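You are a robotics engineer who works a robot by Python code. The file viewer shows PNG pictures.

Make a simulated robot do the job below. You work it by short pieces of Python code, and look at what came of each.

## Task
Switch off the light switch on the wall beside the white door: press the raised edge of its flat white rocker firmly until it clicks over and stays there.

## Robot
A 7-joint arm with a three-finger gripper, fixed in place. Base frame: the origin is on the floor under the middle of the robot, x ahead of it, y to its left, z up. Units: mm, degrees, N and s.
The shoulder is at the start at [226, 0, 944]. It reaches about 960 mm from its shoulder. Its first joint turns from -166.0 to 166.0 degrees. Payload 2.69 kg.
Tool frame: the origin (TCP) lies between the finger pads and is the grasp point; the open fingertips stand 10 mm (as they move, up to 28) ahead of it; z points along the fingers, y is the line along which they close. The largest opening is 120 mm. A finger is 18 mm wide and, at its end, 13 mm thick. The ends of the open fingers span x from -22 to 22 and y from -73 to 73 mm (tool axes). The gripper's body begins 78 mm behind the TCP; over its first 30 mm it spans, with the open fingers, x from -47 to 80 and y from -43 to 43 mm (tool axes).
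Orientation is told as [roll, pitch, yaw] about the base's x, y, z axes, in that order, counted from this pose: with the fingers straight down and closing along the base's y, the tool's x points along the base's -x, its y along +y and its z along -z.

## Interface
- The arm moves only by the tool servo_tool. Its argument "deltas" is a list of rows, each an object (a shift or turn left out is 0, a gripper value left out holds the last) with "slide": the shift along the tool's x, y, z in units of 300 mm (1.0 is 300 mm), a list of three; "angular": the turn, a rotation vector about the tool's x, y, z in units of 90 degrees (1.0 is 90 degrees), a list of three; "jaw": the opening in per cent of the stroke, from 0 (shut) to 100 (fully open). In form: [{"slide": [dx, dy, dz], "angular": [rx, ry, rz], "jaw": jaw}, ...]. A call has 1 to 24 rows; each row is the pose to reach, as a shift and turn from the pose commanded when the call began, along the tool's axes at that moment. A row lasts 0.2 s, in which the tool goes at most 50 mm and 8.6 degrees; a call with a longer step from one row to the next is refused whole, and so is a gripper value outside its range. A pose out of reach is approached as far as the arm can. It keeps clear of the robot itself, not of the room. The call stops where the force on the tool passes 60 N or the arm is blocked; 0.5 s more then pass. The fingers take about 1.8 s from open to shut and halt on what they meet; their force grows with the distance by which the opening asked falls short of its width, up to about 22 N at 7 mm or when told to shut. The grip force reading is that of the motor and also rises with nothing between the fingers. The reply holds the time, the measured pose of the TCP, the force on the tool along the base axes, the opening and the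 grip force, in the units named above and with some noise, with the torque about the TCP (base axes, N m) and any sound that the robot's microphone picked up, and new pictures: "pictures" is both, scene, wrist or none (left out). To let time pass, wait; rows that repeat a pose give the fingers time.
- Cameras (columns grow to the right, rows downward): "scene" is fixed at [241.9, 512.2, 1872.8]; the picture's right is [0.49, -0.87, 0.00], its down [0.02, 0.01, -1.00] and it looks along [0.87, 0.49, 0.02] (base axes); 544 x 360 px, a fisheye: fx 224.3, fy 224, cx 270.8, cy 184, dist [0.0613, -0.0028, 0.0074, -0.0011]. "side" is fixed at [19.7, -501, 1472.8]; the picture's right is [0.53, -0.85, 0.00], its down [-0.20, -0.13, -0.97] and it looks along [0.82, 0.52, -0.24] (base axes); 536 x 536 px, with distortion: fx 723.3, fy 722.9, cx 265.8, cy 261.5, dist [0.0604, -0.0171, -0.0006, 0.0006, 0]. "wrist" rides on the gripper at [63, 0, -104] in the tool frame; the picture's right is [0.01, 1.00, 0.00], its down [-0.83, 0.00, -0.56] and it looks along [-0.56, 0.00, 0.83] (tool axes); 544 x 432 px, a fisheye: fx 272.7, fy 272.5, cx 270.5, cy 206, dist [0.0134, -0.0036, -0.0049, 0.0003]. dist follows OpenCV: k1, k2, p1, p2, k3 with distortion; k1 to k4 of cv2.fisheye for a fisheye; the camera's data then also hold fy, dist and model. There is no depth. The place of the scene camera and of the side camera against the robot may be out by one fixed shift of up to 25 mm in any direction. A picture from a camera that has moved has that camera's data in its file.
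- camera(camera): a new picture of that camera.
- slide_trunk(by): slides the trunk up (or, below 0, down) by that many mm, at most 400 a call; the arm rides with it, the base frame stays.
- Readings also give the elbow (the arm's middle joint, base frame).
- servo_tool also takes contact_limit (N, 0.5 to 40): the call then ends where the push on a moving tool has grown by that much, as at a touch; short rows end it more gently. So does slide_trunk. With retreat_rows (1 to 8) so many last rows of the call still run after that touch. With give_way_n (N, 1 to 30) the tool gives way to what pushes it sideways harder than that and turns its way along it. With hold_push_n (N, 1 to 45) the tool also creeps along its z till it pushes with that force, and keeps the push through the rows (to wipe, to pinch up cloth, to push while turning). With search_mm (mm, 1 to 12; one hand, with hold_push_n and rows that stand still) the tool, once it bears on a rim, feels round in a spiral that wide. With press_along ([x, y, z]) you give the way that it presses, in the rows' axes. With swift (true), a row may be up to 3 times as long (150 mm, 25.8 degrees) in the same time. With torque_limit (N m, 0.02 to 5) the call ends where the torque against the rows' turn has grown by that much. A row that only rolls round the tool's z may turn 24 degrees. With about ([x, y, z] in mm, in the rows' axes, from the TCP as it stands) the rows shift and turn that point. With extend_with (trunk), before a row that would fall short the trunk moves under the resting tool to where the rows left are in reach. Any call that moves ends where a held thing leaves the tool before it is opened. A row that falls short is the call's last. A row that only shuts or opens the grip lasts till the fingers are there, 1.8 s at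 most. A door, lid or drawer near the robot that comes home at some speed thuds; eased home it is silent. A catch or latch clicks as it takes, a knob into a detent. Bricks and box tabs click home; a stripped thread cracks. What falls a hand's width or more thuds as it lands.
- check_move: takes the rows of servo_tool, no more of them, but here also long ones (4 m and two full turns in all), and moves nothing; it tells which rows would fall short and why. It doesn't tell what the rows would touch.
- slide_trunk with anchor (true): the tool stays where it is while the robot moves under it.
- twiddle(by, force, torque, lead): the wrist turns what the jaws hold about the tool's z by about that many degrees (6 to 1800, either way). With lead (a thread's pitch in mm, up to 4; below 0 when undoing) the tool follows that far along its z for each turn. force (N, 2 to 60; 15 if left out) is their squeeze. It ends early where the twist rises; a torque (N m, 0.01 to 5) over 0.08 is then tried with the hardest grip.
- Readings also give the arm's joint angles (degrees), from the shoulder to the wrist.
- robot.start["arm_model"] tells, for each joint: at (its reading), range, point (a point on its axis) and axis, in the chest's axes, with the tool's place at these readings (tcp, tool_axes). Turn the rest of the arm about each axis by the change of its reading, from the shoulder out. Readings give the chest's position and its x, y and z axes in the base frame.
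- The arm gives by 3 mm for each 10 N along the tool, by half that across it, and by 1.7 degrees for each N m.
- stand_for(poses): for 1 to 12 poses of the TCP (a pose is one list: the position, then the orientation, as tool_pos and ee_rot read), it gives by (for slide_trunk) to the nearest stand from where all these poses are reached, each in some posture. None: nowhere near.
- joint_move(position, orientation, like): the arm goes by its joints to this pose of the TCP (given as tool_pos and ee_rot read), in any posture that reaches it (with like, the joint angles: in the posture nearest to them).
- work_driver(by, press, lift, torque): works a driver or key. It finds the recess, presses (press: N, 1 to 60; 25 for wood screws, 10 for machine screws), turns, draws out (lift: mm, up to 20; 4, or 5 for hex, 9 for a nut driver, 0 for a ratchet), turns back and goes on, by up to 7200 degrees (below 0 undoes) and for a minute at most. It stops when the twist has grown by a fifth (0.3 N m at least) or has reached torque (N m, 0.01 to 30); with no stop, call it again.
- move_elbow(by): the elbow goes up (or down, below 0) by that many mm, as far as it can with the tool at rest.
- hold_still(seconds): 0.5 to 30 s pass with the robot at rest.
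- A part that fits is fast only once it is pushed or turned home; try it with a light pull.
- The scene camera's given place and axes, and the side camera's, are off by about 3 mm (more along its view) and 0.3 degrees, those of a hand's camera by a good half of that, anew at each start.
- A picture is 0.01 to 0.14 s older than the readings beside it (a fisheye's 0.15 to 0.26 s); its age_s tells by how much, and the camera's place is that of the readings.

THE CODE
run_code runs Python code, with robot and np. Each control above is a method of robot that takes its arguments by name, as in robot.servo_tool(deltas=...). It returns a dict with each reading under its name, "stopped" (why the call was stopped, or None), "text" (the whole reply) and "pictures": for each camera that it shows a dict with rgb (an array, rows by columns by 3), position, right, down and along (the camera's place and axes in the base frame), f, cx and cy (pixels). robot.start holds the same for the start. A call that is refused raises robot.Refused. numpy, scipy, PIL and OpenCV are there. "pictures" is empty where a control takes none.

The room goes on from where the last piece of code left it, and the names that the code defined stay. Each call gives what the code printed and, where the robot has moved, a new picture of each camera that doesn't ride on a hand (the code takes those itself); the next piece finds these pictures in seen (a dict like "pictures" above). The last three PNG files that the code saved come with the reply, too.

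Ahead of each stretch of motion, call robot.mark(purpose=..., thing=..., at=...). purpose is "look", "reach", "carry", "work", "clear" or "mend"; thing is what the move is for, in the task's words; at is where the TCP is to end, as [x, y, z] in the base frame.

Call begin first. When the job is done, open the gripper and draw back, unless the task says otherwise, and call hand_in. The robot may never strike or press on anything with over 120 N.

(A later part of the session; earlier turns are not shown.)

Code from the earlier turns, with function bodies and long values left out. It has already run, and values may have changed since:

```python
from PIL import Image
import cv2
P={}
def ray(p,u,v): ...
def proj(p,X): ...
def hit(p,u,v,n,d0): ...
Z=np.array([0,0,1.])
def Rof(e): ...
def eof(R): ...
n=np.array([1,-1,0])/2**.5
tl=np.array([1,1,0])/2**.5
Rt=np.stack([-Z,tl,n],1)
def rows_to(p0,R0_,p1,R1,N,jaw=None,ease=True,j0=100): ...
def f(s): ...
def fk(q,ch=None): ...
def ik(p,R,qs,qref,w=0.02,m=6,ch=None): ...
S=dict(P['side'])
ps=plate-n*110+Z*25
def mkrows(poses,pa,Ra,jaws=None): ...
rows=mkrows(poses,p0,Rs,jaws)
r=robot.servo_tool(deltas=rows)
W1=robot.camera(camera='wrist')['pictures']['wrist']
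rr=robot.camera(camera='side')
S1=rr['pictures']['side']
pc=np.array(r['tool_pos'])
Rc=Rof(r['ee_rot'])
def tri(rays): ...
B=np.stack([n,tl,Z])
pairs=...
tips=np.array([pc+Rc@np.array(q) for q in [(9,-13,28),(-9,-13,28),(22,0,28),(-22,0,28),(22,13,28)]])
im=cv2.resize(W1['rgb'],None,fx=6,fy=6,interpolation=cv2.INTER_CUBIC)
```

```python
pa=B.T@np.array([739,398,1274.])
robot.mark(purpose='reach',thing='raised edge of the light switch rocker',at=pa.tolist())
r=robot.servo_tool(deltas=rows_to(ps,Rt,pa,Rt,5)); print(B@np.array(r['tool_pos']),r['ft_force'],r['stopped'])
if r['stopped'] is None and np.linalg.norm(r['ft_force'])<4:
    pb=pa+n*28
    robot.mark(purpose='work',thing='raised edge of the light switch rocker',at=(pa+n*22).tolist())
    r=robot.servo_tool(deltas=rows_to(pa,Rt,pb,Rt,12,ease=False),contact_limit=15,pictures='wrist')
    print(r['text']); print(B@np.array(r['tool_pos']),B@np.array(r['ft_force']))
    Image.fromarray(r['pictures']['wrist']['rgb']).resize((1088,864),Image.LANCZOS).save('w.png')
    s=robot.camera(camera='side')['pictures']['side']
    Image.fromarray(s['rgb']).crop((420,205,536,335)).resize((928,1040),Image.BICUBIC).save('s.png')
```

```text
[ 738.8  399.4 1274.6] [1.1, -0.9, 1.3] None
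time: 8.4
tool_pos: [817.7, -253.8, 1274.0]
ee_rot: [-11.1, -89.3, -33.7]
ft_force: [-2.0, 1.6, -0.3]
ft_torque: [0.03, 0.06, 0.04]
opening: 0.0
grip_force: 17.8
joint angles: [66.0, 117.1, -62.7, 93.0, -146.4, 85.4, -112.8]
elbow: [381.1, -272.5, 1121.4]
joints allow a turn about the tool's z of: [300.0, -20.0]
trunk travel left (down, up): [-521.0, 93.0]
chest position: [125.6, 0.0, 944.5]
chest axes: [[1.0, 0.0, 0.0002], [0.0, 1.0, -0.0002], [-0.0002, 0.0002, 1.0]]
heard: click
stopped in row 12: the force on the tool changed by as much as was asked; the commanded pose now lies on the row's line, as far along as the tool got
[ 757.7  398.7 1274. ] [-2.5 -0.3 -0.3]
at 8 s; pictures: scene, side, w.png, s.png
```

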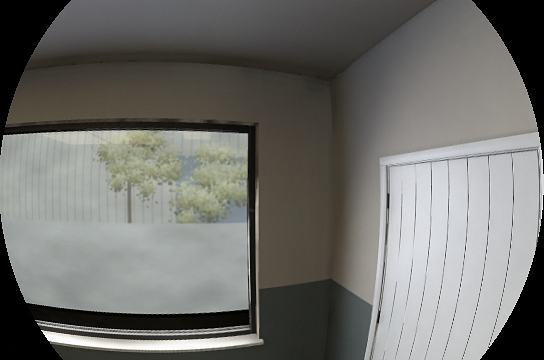

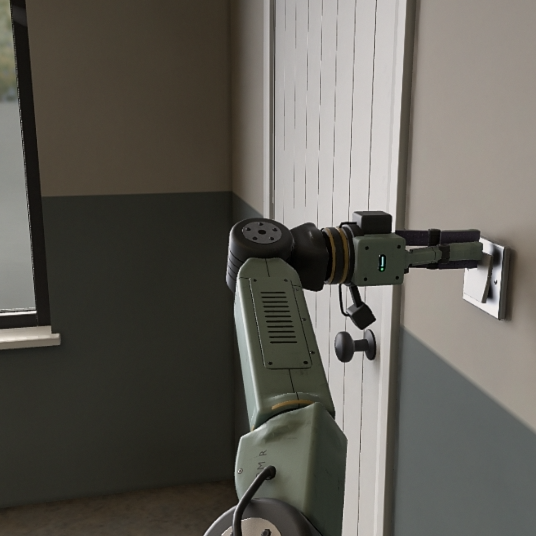

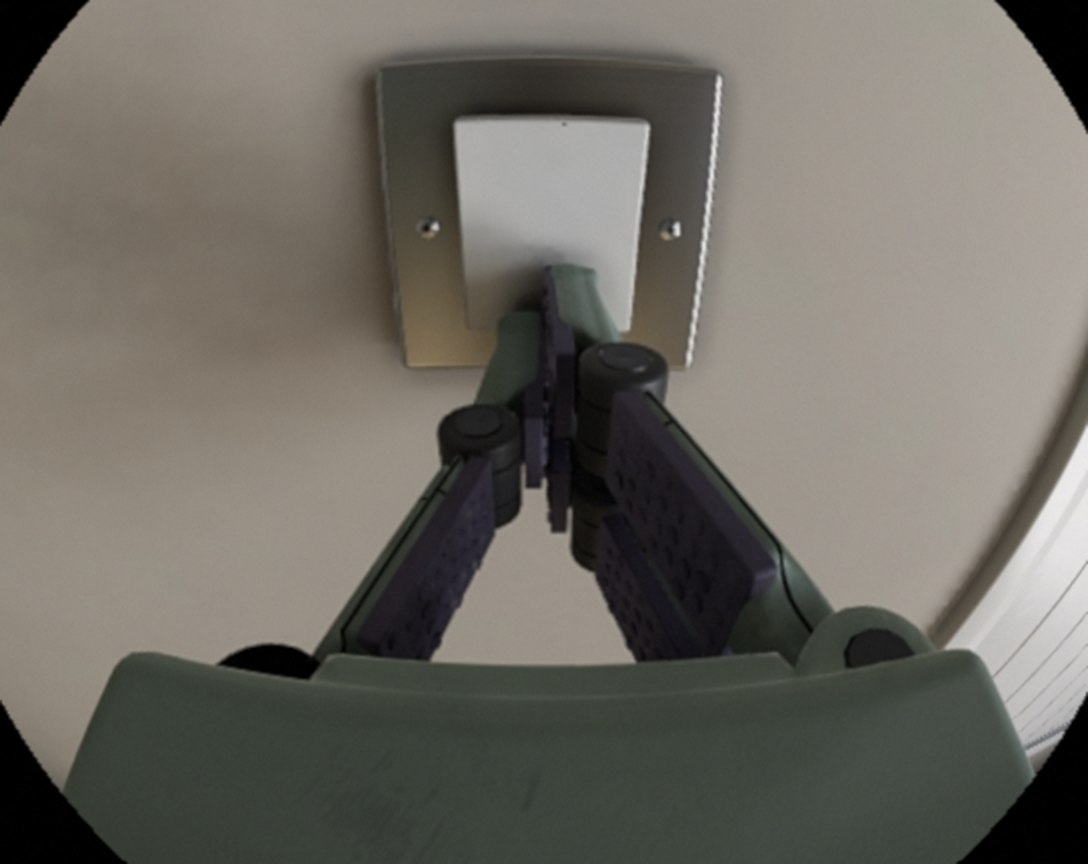

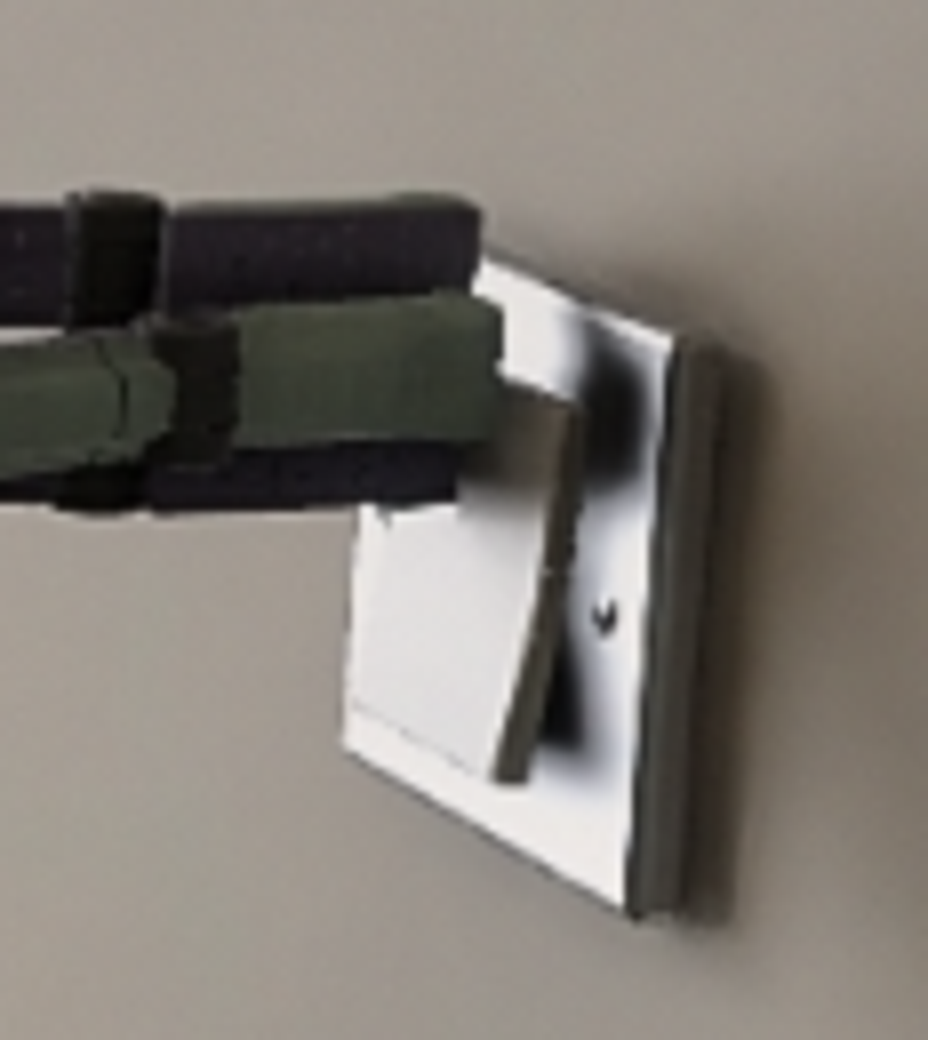

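```python
pc=np.array(r['tool_pos']); pe=pc-n*120
rows=rows_to(pc,Rt,pe,Rt,10)
for row,j in zip(rows,[0,0,12,25,38,51,64,77,90,100]): row['jaw']=j
ck=robot.check_move(deltas=rows)['text']; print(ck)
if 'every row' in ck:
    robot.mark(purpose='clear',thing='light switch',at=pe.tolist())
    r=robot.servo_tool(deltas=rows,pictures='wrist'); print(r['text'])
    Image.fromarray(r['pictures']['wrist']['rgb']).resize((1088,864),Image.LANCZOS).save('w.png')
    s=robot.camera(camera='side')['pictures']['side']
    Image.fromarray(np.hstack([P['side']['rgb'][215:335,440:536],s['rgb'][215:335,440:536]])).resize((1152,720),Image.BICUBIC).save('s.png')
```

```text
every row is in reach
time: 10.9
tool_pos: [733.5, -169.0, 1274.8]
ee_rot: [159.8, -89.9, 155.4]
ft_force: [-0.1, 0.5, 0.2]
ft_torque: [0.02, 0.0, 0.0]
opening: 119.7
grip_force: 0.0
joint angles: [69.2, 120.7, -55.1, 109.1, -141.1, 100.8, -107.6]
elbow: [358.6, -269.0, 1146.1]
joints allow a turn about the tool's z of: [300.0, 0.0]
trunk travel left (down, up): [-521.0, 93.0]
chest position: [125.7, -0.1, 943.9]
chest axes: [[1.0, 0.0, 0.0], [0.0, 1.0, 0.0], [0.0, 0.0, 1.0]]
at 11 s; pictures: scene, side, w.png, s.png
```

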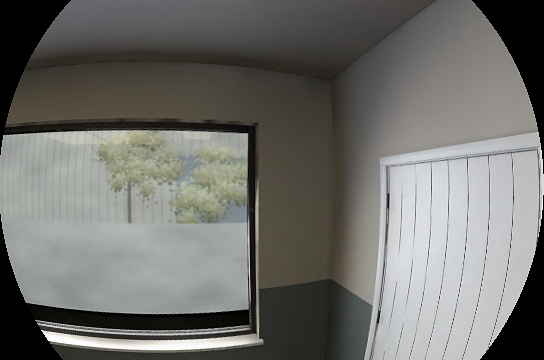

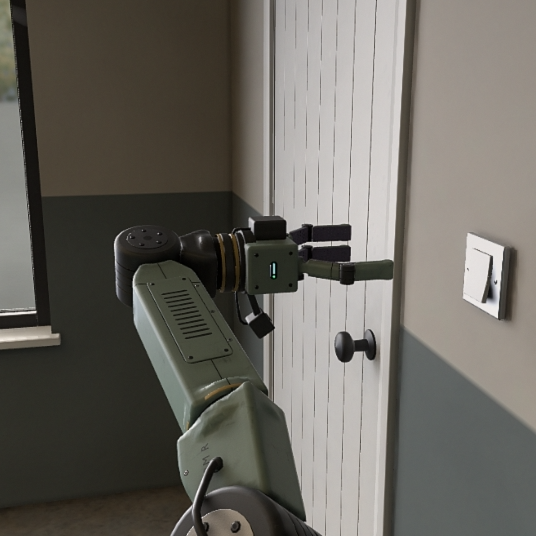

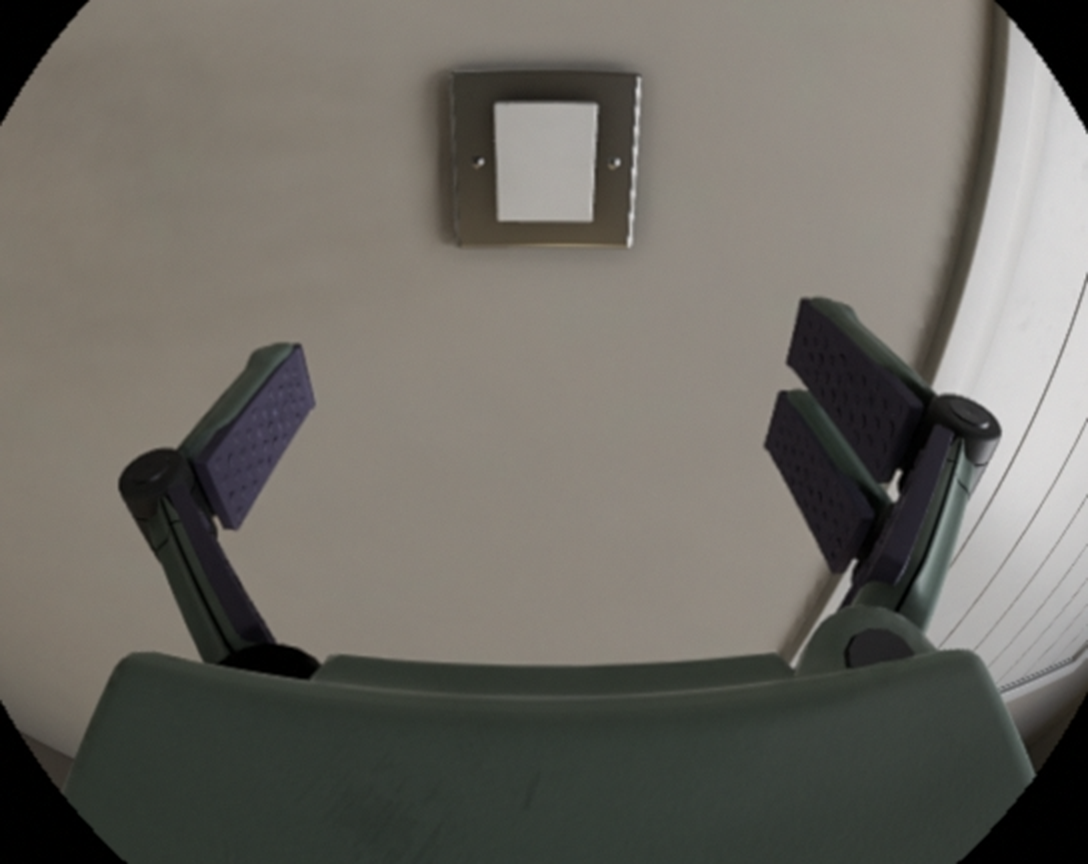

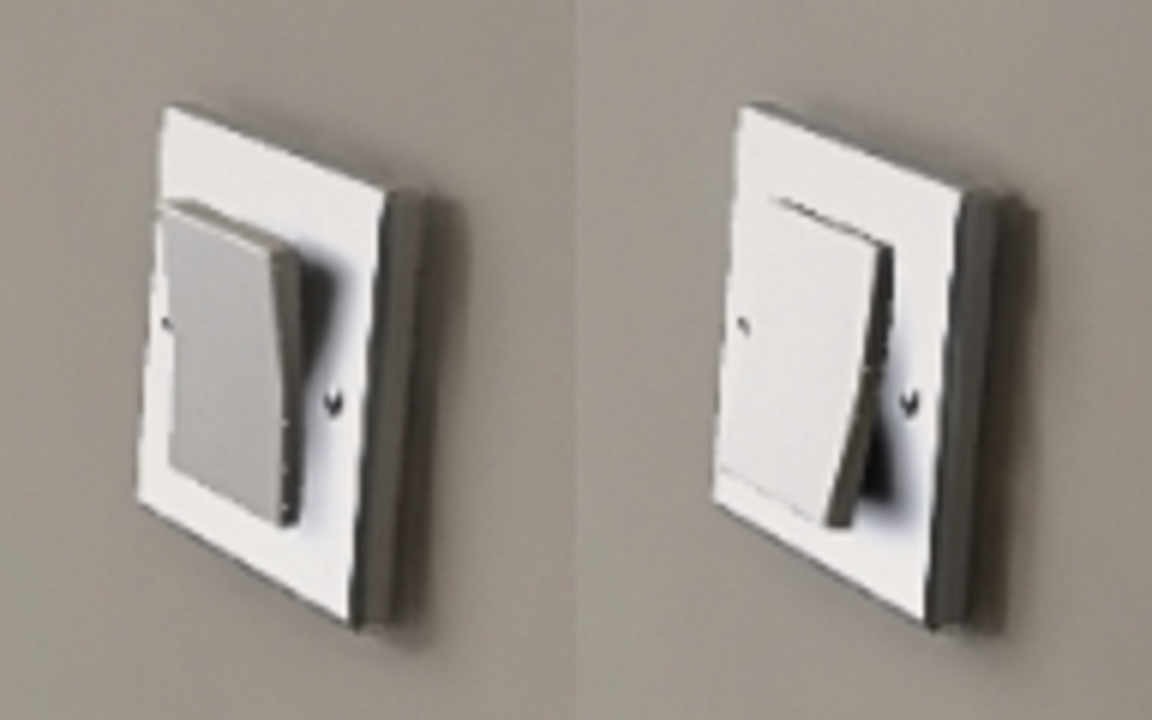

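Request:
hand_in()

```text
Handed in.
```

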